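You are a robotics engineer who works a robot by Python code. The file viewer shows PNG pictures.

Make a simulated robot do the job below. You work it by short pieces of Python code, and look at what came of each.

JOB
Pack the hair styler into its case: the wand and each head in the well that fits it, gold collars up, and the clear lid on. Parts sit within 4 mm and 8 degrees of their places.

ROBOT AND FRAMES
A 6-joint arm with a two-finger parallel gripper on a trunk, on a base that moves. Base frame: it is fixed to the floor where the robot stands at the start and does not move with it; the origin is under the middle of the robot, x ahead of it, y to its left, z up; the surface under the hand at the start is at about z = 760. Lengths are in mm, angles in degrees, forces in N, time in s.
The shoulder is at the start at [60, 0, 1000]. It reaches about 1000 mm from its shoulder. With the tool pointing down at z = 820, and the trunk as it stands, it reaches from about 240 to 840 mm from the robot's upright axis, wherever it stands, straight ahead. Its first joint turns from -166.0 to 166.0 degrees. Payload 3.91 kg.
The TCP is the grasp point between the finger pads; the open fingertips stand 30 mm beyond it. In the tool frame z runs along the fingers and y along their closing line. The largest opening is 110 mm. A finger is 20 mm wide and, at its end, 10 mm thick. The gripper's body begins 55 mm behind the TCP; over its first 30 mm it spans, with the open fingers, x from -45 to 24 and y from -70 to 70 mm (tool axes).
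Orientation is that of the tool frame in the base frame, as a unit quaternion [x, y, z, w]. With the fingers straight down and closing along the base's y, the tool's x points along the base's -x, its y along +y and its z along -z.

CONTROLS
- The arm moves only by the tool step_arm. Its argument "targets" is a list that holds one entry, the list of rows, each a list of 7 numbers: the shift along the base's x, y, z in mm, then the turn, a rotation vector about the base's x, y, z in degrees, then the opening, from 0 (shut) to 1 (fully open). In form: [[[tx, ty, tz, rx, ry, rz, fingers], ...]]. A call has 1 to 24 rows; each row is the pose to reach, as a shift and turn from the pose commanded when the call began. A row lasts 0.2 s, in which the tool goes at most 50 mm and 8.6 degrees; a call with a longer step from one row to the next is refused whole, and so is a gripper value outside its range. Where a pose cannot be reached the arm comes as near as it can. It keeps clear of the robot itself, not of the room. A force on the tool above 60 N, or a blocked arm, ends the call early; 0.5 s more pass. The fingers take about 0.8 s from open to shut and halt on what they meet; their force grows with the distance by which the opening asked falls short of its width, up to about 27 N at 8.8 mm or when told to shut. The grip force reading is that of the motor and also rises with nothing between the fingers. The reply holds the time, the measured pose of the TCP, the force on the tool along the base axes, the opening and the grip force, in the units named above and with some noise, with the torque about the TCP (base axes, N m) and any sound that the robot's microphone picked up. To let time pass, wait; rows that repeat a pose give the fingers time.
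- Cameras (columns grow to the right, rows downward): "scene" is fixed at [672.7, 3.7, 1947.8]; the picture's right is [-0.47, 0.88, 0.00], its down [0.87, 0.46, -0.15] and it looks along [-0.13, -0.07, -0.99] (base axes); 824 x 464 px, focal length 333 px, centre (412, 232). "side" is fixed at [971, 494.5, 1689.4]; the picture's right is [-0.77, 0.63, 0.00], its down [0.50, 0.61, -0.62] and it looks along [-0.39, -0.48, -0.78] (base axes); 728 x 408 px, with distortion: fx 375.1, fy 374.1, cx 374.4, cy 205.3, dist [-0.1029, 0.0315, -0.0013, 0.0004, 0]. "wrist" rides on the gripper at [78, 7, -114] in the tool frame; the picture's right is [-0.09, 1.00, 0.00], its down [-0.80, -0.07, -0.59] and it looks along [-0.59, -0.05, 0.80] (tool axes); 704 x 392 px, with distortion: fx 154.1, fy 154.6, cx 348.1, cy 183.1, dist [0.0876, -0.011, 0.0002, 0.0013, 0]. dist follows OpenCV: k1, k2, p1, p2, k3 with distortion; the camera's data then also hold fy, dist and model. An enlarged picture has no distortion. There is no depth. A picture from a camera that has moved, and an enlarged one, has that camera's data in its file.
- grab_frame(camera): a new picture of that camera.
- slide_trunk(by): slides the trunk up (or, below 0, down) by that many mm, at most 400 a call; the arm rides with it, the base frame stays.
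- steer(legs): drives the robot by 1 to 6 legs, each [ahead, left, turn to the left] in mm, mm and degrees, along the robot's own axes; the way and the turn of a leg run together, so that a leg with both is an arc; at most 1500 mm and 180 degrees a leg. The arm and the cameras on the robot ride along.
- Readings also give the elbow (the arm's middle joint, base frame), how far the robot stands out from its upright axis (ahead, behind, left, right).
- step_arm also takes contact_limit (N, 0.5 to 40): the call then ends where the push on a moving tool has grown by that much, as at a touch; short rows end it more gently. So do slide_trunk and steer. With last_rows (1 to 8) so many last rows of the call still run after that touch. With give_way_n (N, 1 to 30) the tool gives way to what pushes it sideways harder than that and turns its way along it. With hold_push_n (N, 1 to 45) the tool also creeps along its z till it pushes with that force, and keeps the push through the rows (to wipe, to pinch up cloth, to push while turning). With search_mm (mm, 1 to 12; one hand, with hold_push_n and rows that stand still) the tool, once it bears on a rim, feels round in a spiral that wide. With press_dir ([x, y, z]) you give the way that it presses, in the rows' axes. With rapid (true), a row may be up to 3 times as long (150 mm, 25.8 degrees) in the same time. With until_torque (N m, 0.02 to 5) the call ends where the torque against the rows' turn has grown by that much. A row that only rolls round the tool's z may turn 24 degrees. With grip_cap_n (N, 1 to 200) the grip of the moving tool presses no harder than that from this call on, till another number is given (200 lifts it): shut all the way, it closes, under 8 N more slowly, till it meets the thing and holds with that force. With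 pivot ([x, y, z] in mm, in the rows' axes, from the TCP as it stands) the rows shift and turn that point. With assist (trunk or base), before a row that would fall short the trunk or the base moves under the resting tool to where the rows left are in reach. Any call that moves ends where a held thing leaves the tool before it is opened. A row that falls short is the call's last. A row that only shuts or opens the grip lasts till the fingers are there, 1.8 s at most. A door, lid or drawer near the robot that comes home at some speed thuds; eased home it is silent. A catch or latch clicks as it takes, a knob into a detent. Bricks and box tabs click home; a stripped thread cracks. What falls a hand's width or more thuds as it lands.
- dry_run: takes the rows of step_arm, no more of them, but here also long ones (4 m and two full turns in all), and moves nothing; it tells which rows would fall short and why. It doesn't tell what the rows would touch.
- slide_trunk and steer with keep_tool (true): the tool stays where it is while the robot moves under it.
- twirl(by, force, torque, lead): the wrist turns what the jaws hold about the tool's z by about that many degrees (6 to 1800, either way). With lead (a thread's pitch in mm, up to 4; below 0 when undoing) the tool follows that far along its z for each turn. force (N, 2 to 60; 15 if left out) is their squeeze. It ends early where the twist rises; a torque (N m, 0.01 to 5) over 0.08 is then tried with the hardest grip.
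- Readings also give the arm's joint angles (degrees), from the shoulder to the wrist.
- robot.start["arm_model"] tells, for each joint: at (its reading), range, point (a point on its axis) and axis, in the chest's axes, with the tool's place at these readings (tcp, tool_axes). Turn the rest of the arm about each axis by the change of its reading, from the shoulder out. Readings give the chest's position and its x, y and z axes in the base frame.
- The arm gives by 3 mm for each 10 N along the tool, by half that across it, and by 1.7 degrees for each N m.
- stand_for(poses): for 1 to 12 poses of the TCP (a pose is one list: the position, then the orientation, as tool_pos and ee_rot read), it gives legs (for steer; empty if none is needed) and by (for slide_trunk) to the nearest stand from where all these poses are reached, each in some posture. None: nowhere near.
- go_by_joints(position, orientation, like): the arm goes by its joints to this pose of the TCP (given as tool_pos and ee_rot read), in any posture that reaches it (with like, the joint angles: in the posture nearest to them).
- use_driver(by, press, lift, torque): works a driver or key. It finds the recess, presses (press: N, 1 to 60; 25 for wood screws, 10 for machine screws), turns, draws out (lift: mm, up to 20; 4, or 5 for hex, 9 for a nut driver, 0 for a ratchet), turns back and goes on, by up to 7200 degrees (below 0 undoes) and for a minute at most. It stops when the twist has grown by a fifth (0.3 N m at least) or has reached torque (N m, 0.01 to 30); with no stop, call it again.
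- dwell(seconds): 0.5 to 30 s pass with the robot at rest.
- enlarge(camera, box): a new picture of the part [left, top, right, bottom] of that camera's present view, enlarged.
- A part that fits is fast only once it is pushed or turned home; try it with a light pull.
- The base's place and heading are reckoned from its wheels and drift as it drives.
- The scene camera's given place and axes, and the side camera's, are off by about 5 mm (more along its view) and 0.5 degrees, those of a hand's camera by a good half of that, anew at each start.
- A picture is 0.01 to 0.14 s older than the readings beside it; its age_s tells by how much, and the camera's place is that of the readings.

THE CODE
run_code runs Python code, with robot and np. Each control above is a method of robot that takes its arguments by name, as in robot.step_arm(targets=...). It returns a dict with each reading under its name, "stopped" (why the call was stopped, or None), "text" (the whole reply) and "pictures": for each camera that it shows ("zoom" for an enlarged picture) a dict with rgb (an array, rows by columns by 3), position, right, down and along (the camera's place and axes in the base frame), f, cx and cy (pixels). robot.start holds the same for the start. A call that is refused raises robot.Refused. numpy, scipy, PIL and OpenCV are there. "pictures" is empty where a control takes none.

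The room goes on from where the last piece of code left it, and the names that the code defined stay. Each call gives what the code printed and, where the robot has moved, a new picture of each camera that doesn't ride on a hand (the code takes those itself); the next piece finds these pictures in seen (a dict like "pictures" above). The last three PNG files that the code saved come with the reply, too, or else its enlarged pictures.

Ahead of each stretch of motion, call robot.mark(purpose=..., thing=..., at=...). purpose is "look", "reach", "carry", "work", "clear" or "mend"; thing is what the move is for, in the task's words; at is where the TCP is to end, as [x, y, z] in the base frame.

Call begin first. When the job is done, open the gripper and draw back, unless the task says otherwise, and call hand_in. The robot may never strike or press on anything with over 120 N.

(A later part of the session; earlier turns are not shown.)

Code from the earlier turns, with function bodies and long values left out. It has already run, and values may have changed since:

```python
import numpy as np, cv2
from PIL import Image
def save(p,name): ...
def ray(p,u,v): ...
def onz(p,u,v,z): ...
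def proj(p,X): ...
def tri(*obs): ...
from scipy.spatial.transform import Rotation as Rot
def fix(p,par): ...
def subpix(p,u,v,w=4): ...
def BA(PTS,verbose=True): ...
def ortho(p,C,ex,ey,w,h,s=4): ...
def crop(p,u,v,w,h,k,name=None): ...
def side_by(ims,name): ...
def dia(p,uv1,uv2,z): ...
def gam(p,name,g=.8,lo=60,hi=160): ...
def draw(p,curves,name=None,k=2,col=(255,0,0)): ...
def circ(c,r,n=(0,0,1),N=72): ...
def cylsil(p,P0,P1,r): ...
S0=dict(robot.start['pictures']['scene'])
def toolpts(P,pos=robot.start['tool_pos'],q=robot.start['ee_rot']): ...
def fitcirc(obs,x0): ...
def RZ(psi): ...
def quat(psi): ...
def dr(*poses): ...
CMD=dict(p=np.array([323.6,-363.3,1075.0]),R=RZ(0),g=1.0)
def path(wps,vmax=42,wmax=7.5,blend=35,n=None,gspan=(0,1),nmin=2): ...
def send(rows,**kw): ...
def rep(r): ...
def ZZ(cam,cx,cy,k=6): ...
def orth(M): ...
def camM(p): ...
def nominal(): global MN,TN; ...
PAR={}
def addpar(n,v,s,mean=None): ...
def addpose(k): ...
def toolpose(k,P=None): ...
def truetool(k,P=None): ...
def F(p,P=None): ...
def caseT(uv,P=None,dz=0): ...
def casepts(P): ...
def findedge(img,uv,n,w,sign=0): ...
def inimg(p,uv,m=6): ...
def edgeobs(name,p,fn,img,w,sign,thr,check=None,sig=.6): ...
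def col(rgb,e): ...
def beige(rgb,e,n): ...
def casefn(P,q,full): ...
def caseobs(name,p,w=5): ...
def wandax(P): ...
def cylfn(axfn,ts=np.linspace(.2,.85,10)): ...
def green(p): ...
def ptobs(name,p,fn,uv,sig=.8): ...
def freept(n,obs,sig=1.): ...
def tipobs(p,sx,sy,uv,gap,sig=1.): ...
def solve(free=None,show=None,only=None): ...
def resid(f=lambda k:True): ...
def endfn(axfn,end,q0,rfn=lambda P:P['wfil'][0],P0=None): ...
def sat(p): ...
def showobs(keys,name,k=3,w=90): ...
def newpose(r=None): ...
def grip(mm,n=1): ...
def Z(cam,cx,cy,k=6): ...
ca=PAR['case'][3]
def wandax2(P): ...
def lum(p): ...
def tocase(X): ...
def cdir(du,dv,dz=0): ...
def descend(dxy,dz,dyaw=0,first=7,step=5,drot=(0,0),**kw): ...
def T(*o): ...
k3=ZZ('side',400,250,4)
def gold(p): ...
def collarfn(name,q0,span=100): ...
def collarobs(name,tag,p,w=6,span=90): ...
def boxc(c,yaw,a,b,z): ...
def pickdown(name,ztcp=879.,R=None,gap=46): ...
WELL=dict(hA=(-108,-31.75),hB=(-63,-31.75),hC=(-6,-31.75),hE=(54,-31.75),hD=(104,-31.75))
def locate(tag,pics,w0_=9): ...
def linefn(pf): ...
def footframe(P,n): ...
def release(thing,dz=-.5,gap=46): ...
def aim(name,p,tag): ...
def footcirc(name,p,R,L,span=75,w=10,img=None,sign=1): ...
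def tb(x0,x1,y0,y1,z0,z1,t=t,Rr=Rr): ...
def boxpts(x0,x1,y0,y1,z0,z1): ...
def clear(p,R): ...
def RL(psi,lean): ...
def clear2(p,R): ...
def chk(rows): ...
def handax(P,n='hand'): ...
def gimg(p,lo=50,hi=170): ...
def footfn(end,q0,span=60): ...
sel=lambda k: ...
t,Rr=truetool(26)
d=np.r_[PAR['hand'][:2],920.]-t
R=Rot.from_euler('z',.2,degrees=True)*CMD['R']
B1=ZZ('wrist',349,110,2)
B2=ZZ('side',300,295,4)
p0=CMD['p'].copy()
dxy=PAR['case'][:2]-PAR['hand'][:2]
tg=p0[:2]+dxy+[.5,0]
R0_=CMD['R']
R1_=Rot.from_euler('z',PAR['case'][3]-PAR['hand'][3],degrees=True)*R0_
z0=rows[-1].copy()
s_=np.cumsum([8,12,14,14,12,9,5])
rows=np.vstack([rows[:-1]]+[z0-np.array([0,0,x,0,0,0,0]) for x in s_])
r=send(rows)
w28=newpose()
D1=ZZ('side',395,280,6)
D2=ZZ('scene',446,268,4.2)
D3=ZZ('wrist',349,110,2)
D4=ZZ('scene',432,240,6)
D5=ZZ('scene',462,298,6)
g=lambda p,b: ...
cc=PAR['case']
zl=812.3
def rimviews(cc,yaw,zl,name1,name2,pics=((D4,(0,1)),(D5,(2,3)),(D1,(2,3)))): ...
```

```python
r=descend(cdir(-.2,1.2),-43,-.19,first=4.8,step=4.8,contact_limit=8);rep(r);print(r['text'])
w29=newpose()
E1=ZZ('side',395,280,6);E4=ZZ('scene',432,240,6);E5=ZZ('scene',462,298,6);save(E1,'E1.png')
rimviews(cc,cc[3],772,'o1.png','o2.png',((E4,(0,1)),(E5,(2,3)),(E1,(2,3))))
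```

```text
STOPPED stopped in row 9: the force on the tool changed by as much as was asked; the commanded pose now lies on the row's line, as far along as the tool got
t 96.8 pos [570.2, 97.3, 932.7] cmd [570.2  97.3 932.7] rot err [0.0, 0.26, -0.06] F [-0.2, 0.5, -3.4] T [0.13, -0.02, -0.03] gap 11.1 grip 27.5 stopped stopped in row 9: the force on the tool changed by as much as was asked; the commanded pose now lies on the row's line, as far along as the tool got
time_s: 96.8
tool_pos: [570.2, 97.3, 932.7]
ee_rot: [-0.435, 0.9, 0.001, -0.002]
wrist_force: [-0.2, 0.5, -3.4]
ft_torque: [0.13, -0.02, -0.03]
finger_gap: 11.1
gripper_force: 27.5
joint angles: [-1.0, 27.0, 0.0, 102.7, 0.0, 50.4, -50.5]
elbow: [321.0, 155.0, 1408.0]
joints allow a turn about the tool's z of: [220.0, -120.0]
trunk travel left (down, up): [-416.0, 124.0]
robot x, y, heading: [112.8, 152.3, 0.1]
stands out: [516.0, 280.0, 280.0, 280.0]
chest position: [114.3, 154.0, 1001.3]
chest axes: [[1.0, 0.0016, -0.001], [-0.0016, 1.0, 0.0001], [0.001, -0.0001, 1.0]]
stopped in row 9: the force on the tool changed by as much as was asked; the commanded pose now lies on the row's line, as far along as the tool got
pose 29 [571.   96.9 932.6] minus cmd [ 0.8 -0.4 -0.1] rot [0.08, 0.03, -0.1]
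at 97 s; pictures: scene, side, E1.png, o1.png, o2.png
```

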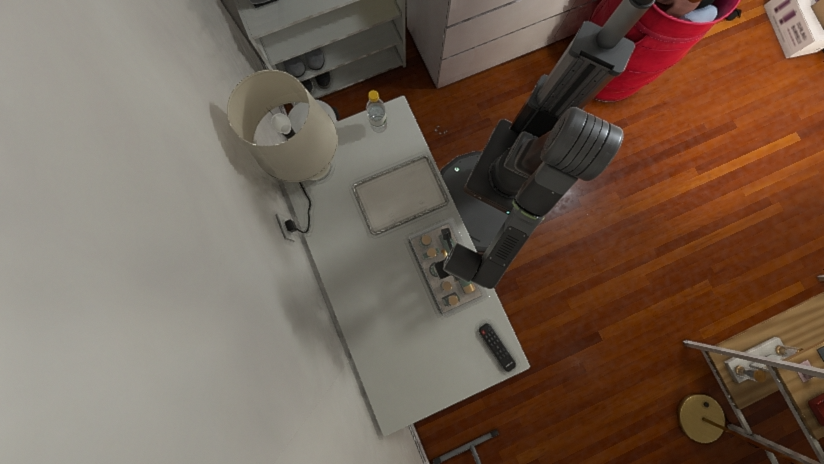

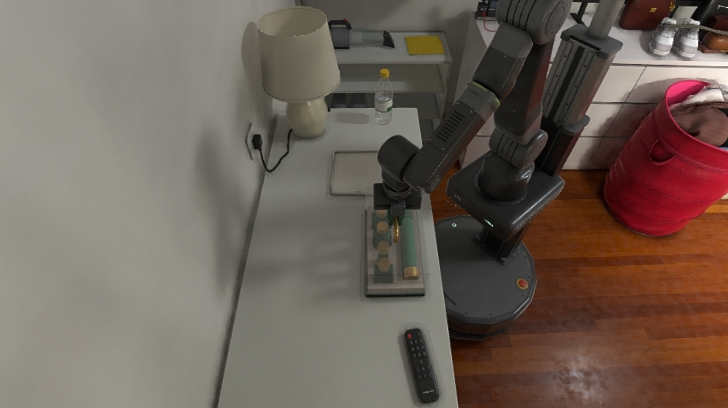

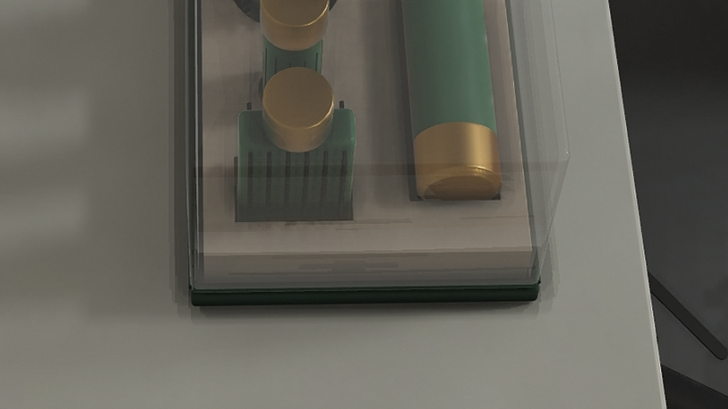

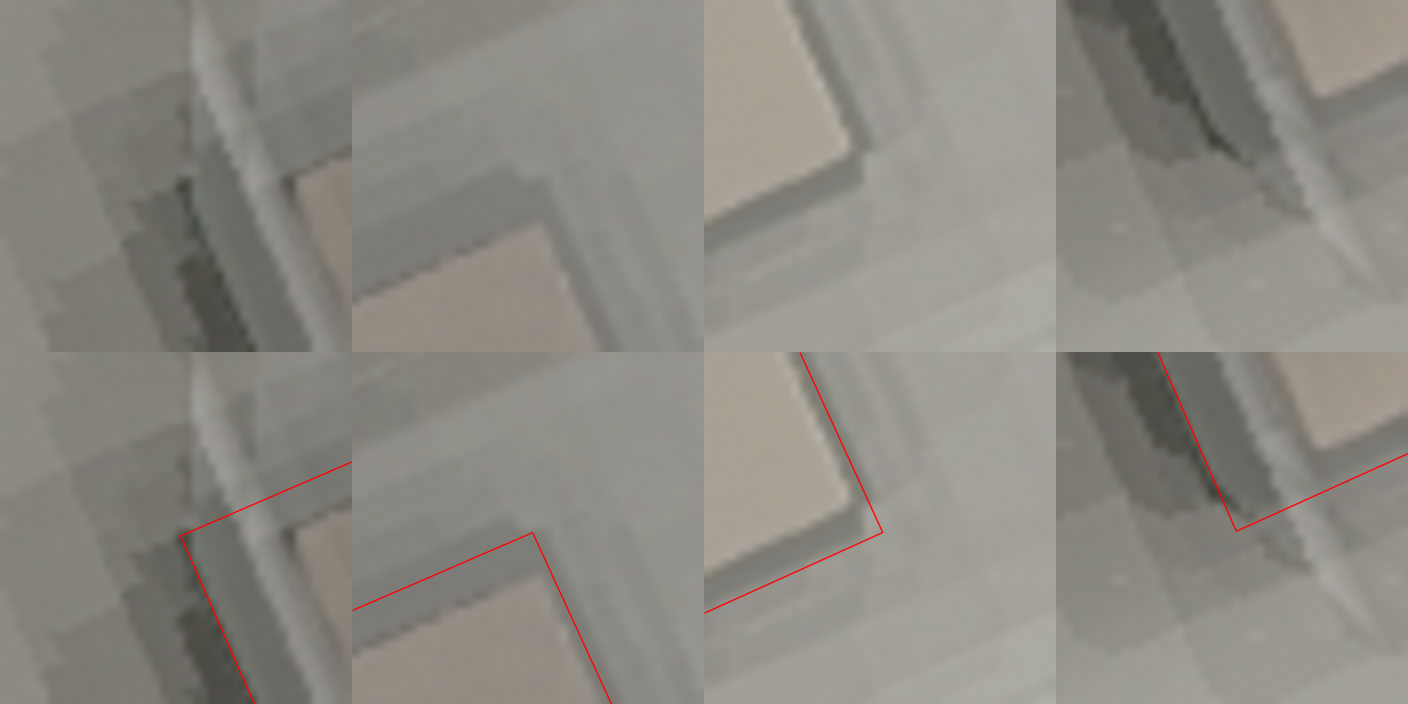

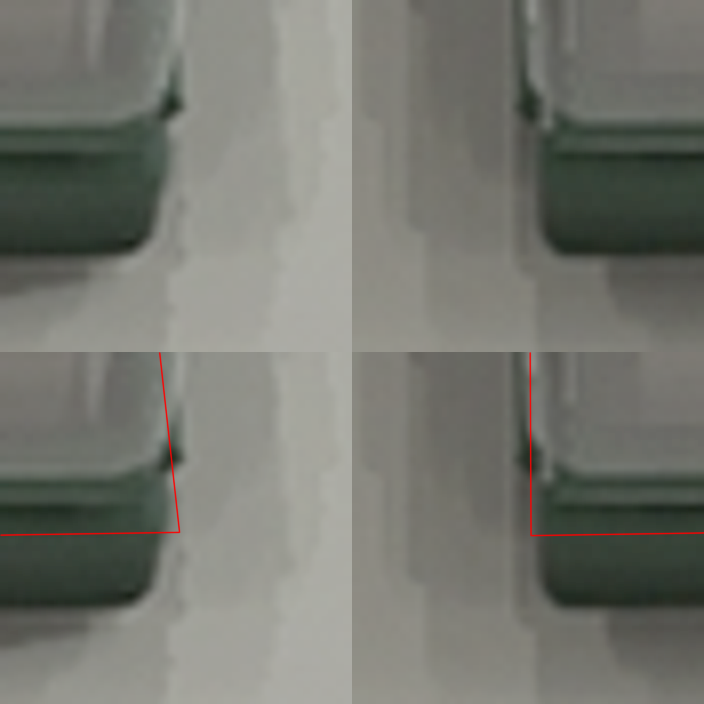

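```python
robot.mark(purpose='work',thing='clear lid',at=[571.,98.,931.])
d=cdir(1.0,0)
r=send([[d[0],d[1],-.5,0,0,0,0],[d[0],d[1],-2.5,0,0,0,0],[d[0],d[1],-4.5,0,0,0,0]]);rep(r);print(r['text'])
E1=ZZ('side',395,280,6);E4=ZZ('scene',432,240,6);E5=ZZ('scene',462,298,6)
rimviews(cc,cc[3],772,'o1.png','o2.png',((E4,(0,1)),(E5,(2,3)),(E1,(2,3))))
```

```text
t 97.5 pos [572.4, 96.7, 931.6] cmd [570.8  98.1 928.2] rot err [0.0, 0.26, -0.06] F [0.5, -0.6, 6.4] T [-0.05, 0.12, -0.05] gap 11.1 grip 27.1 stopped None
time_s: 97.5
tool_pos: [572.4, 96.7, 931.6]
ee_rot: [-0.435, 0.9, 0.001, -0.002]
wrist_force: [0.5, -0.6, 6.4]
ft_torque: [-0.05, 0.12, -0.05]
finger_gap: 11.1
gripper_force: 27.1
joint angles: [-1.1, 27.1, 0.0, 102.6, 0.1, 50.4, -50.4]
elbow: [325.8, 156.0, 1405.3]
joints allow a turn about the tool's z of: [220.0, -120.0]
trunk travel left (down, up): [-416.0, 124.0]
robot x, y, heading: [112.8, 152.3, 0.1]
stands out: [517.0, 280.0, 280.0, 280.0]
chest position: [113.9, 153.9, 1001.6]
chest axes: [[1.0, 0.0015, -0.0006], [-0.0015, 1.0, 0.0001], [0.0006, -0.0001, 1.0]]
at 98 s; pictures: scene, side, o1.png, o2.png
```

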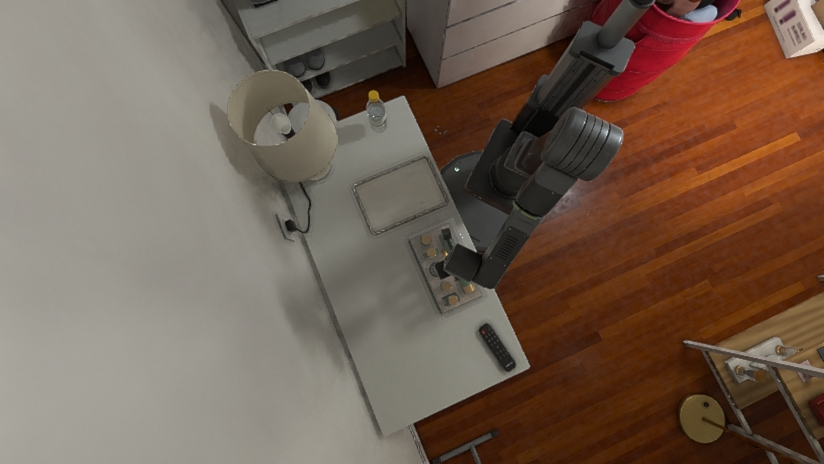

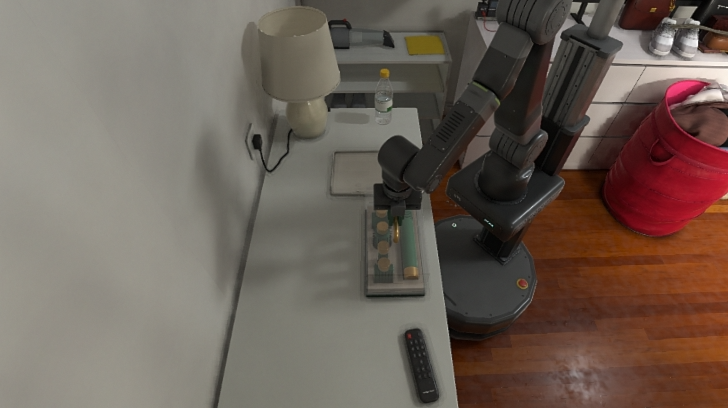

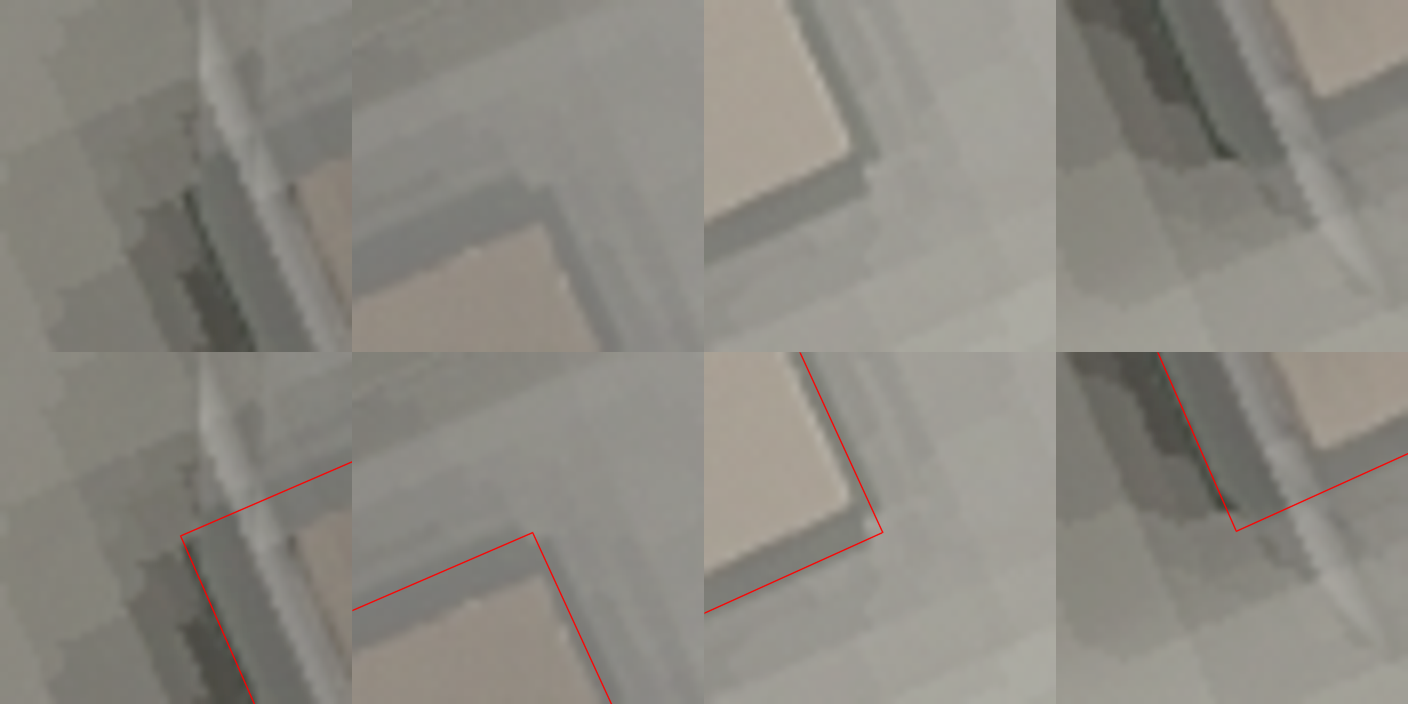

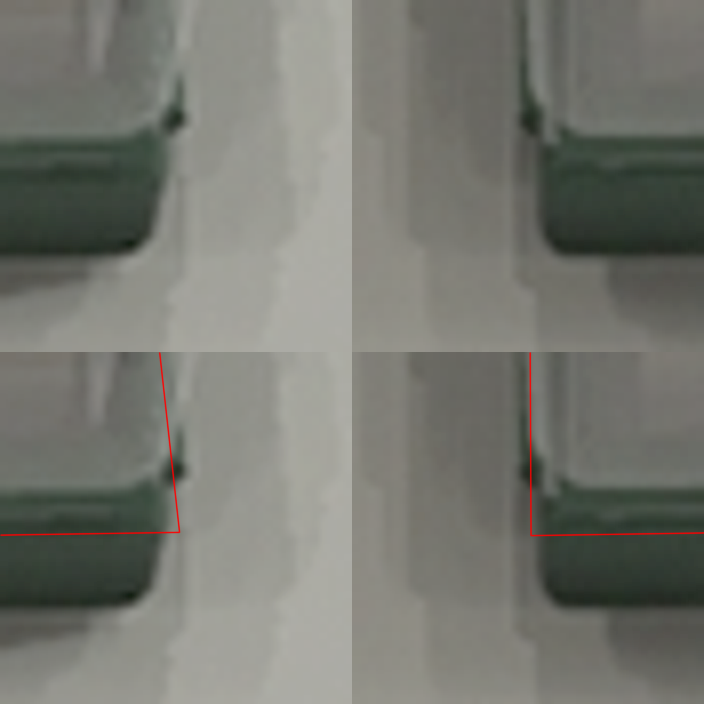

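```python
robot.mark(purpose='clear',thing='clear lid',at=[480.,150.,1070.])
r=send([[0,0,2.2,0,0,0,0],[0,0,2.2,0,0,0,50/110]]);rep(r)
p0=CMD['p'].copy()
r=send(path([((p0[0],p0[1],1020),CMD['R'],80),((480,150,1070),CMD['R'],110)],vmax=40,blend=[45]));rep(r)
G1=ZZ('scene',446,268,4.2);G2=ZZ('side',395,248,3.6);G3=ZZ('scene',410,230,1.5)
save(G1,'G1.png');save(G2,'G2.png')
# measure the packed parts
for n,wl in WELL.items():
    m='f_'+n;addpar(m,caseT(wl,dz=81)[0],[10,10,10])
    for w in(5,3):
        collarobs(m,'G1',G1,w,span=180);collarobs(m,'G2',G2,w,span=70);solve([m],only=lambda k:k.startswith('col_'+m),show=[])
    c=tocase(PAR[m]);print(n,'collar top off its well by',(c[:2]-wl).round(1),'z',round(PAR[m][2],1))
addpar('wand2',[*caseT([0,40.1],dz=4.5)[0],ca,0],[10,10,10,3,3])
for w in(5,3):
    for t_,p in(('G1',G1),('G2',G2)):edgeobs('wf_'+t_,p,cylfn(wandax2),green(p),w,1,.8,sig=.8)
    edgeobs('wf_e1',G1,endfn(wandax2,1,F(G1)),sat(G1),w,1,1,sig=1.2);edgeobs('wf_e2',G1,endfn(wandax2,-1,F(G1)),green(G1),w,1,.8,sig=1.2)
    solve(['wand2'],only=lambda k:k.startswith('wf_'),show=[])
print('wand',tocase(PAR['wand2'][:3]),PAR['wand2'][3]-ca,PAR['wand2'][4])
Image.fromarray(np.vstack([S0['rgb'][50:440,200:560],robot.grab_frame(camera='scene')['pictures']['scene']['rgb'][50:440,200:560]]).reshape(2,390,360,3).transpose(1,0,2,3).reshape(390,720,3)).resize((1440,780),Image.BICUBIC).save('G3.png')
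```

```text
t 98.4 pos [570.2, 97.8, 928.6] cmd [570.8  98.1 930.4] rot err [0.0, 0.26, -0.06] F [-0.6, -0.6, 0.2] T [-0.02, -0.01, 0.02] gap 50.8 grip 0.1 stopped None
t 100.9 pos [480.0, 148.2, 1068.0] cmd [ 480.  150. 1070.] rot err [0.46, 0.1, -0.21] F [-0.3, -0.2, -0.7] T [-0.02, 0.0, 0.03] gap 108.9 grip 0.0 stopped None
hA collar top off its well by [0.4 0.2] z 881.0
hB collar top off its well by [ 0.9 -0.9] z 882.1
hC collar top off its well by [ 0.1 -0.1] z 882.0
hE collar top off its well by [0.5 0.3] z 881.5
hD collar top off its well by [-0.4  0.1] z 881.0
wand [-0.2 41.1  9. ] 0.3603631318038154 -0.4141343000514065
at 101 s; pictures: scene, side, G1.png, G2.png, G3.png
```

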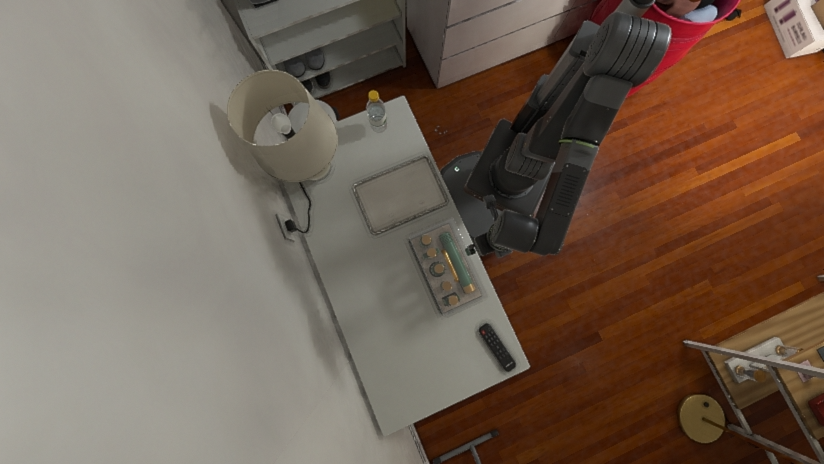

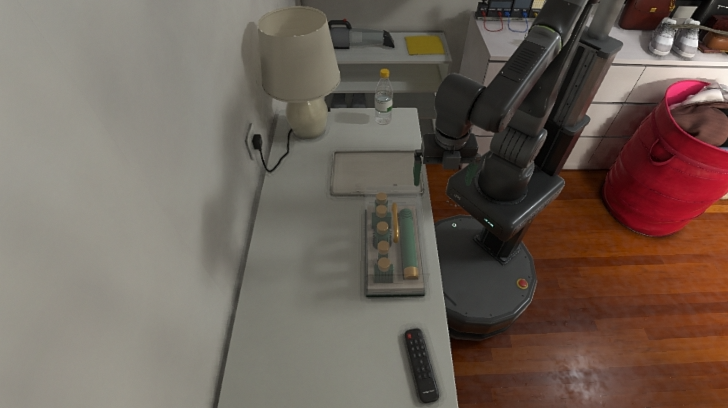

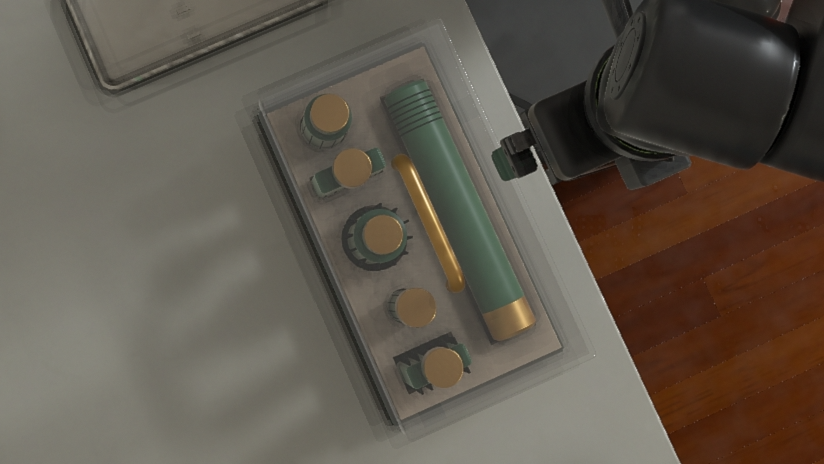

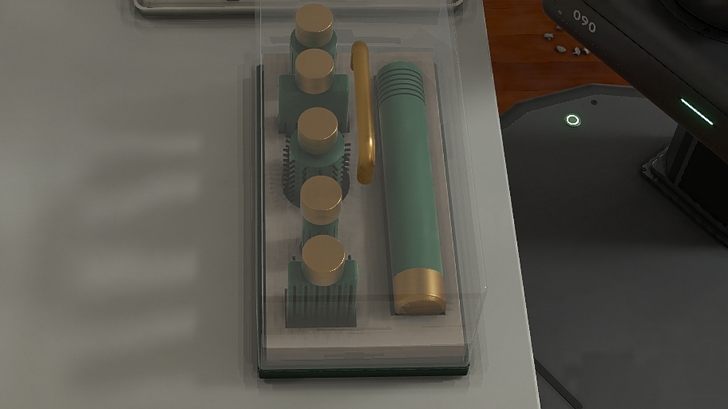

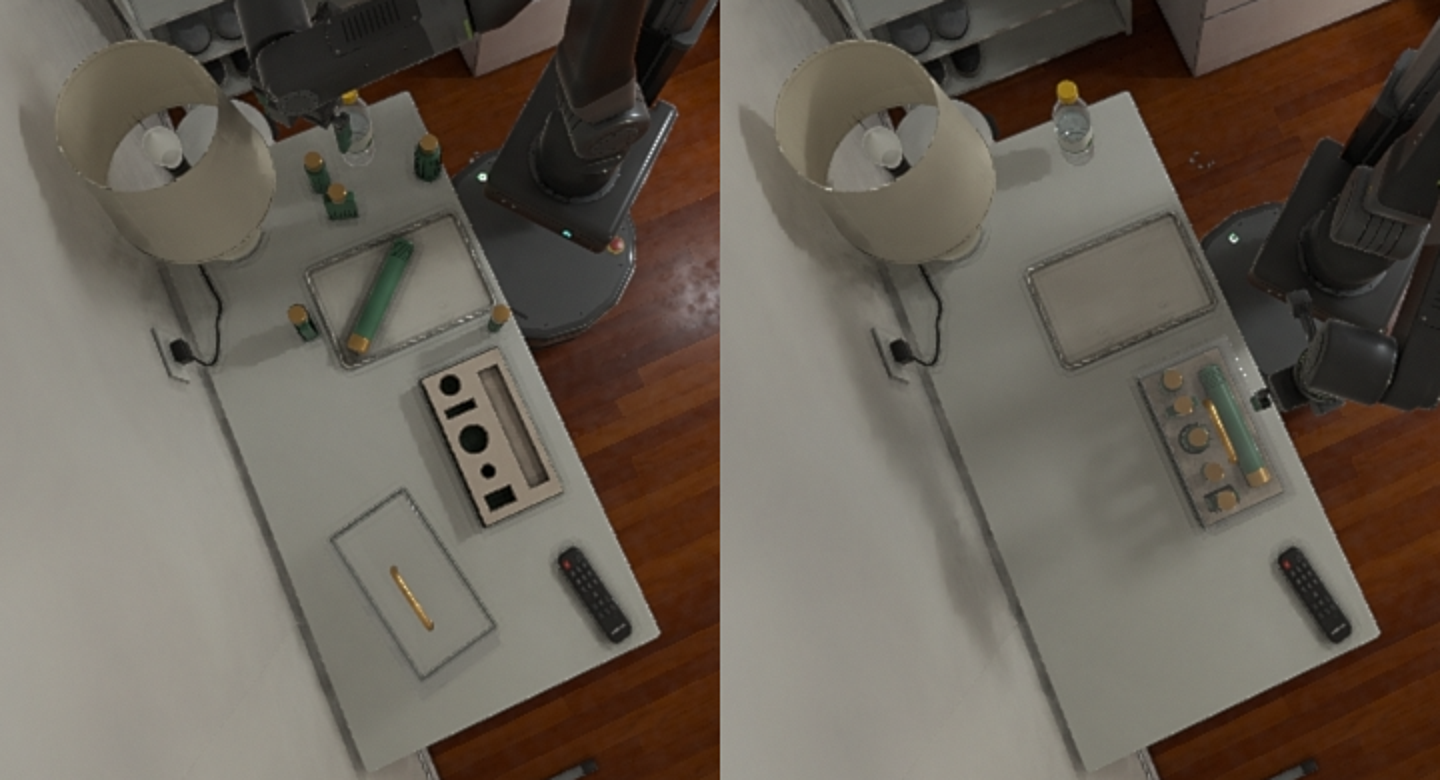

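```python
G4=ZZ('side',408,262,6);G5=ZZ('scene',457,265,6)
for w in(5,3):
    edgeobs('wf_e3',G2,endfn(wandax2,-1,F(G2)),green(G2),w,1,.8,sig=.8)
    solve(['wand2'],only=lambda k:k.startswith('wf_'),show=[])
print('wand',tocase(PAR['wand2'][:3]),PAR['wand2'][3]-ca,PAR['wand2'][4])
A=caseT([-109,40.6],dz=4.5)[0];B=caseT([109,40.6],dz=4.5)[0]
im=[draw(F(p),cylsil(F(p),A,B,18.5)+[circ(A,18.5,B-A),circ(B,18.5,B-A)],None,2) for p in(G2,G4,k3)]
Image.fromarray(np.hstack([im[0][:800,650:1000],im[1][:800,560:900],im[2][:800,620:980]])).save('o1.png')
```

```text
wand [-0.1 41.4  7.5] 0.023540261997709422 1.921480026101733
at 101 s; pictures: o1.png
```

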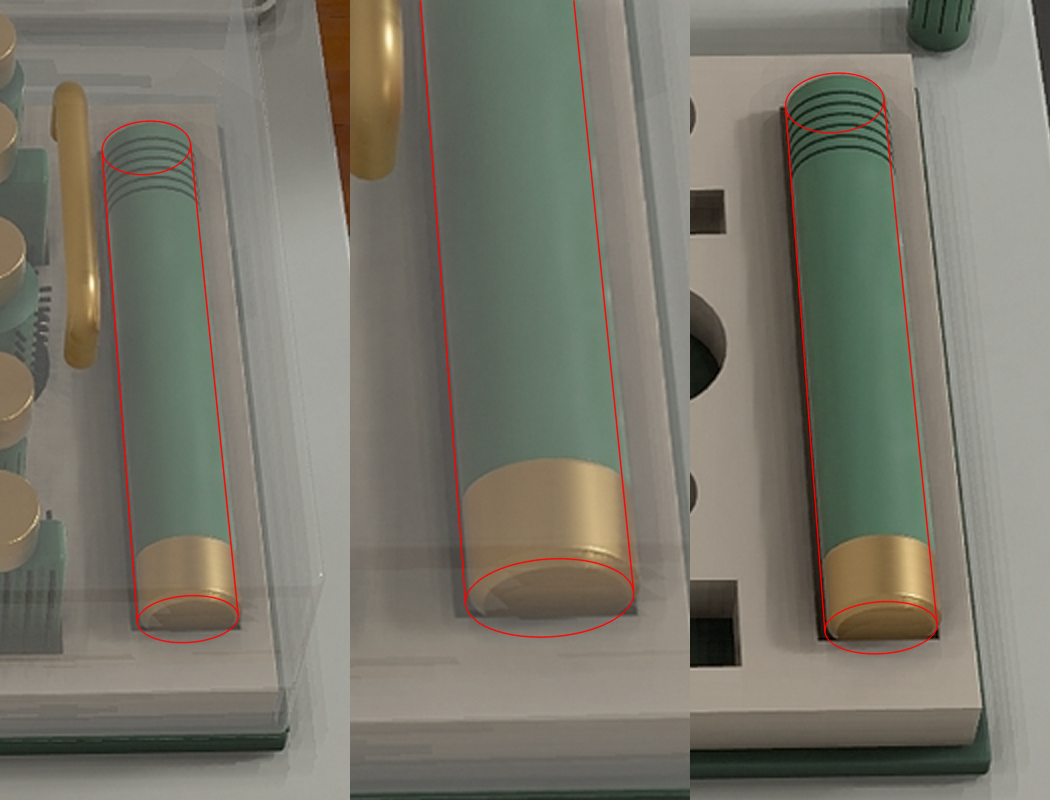

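Request:
hand_in()

```text
Handed in.
```

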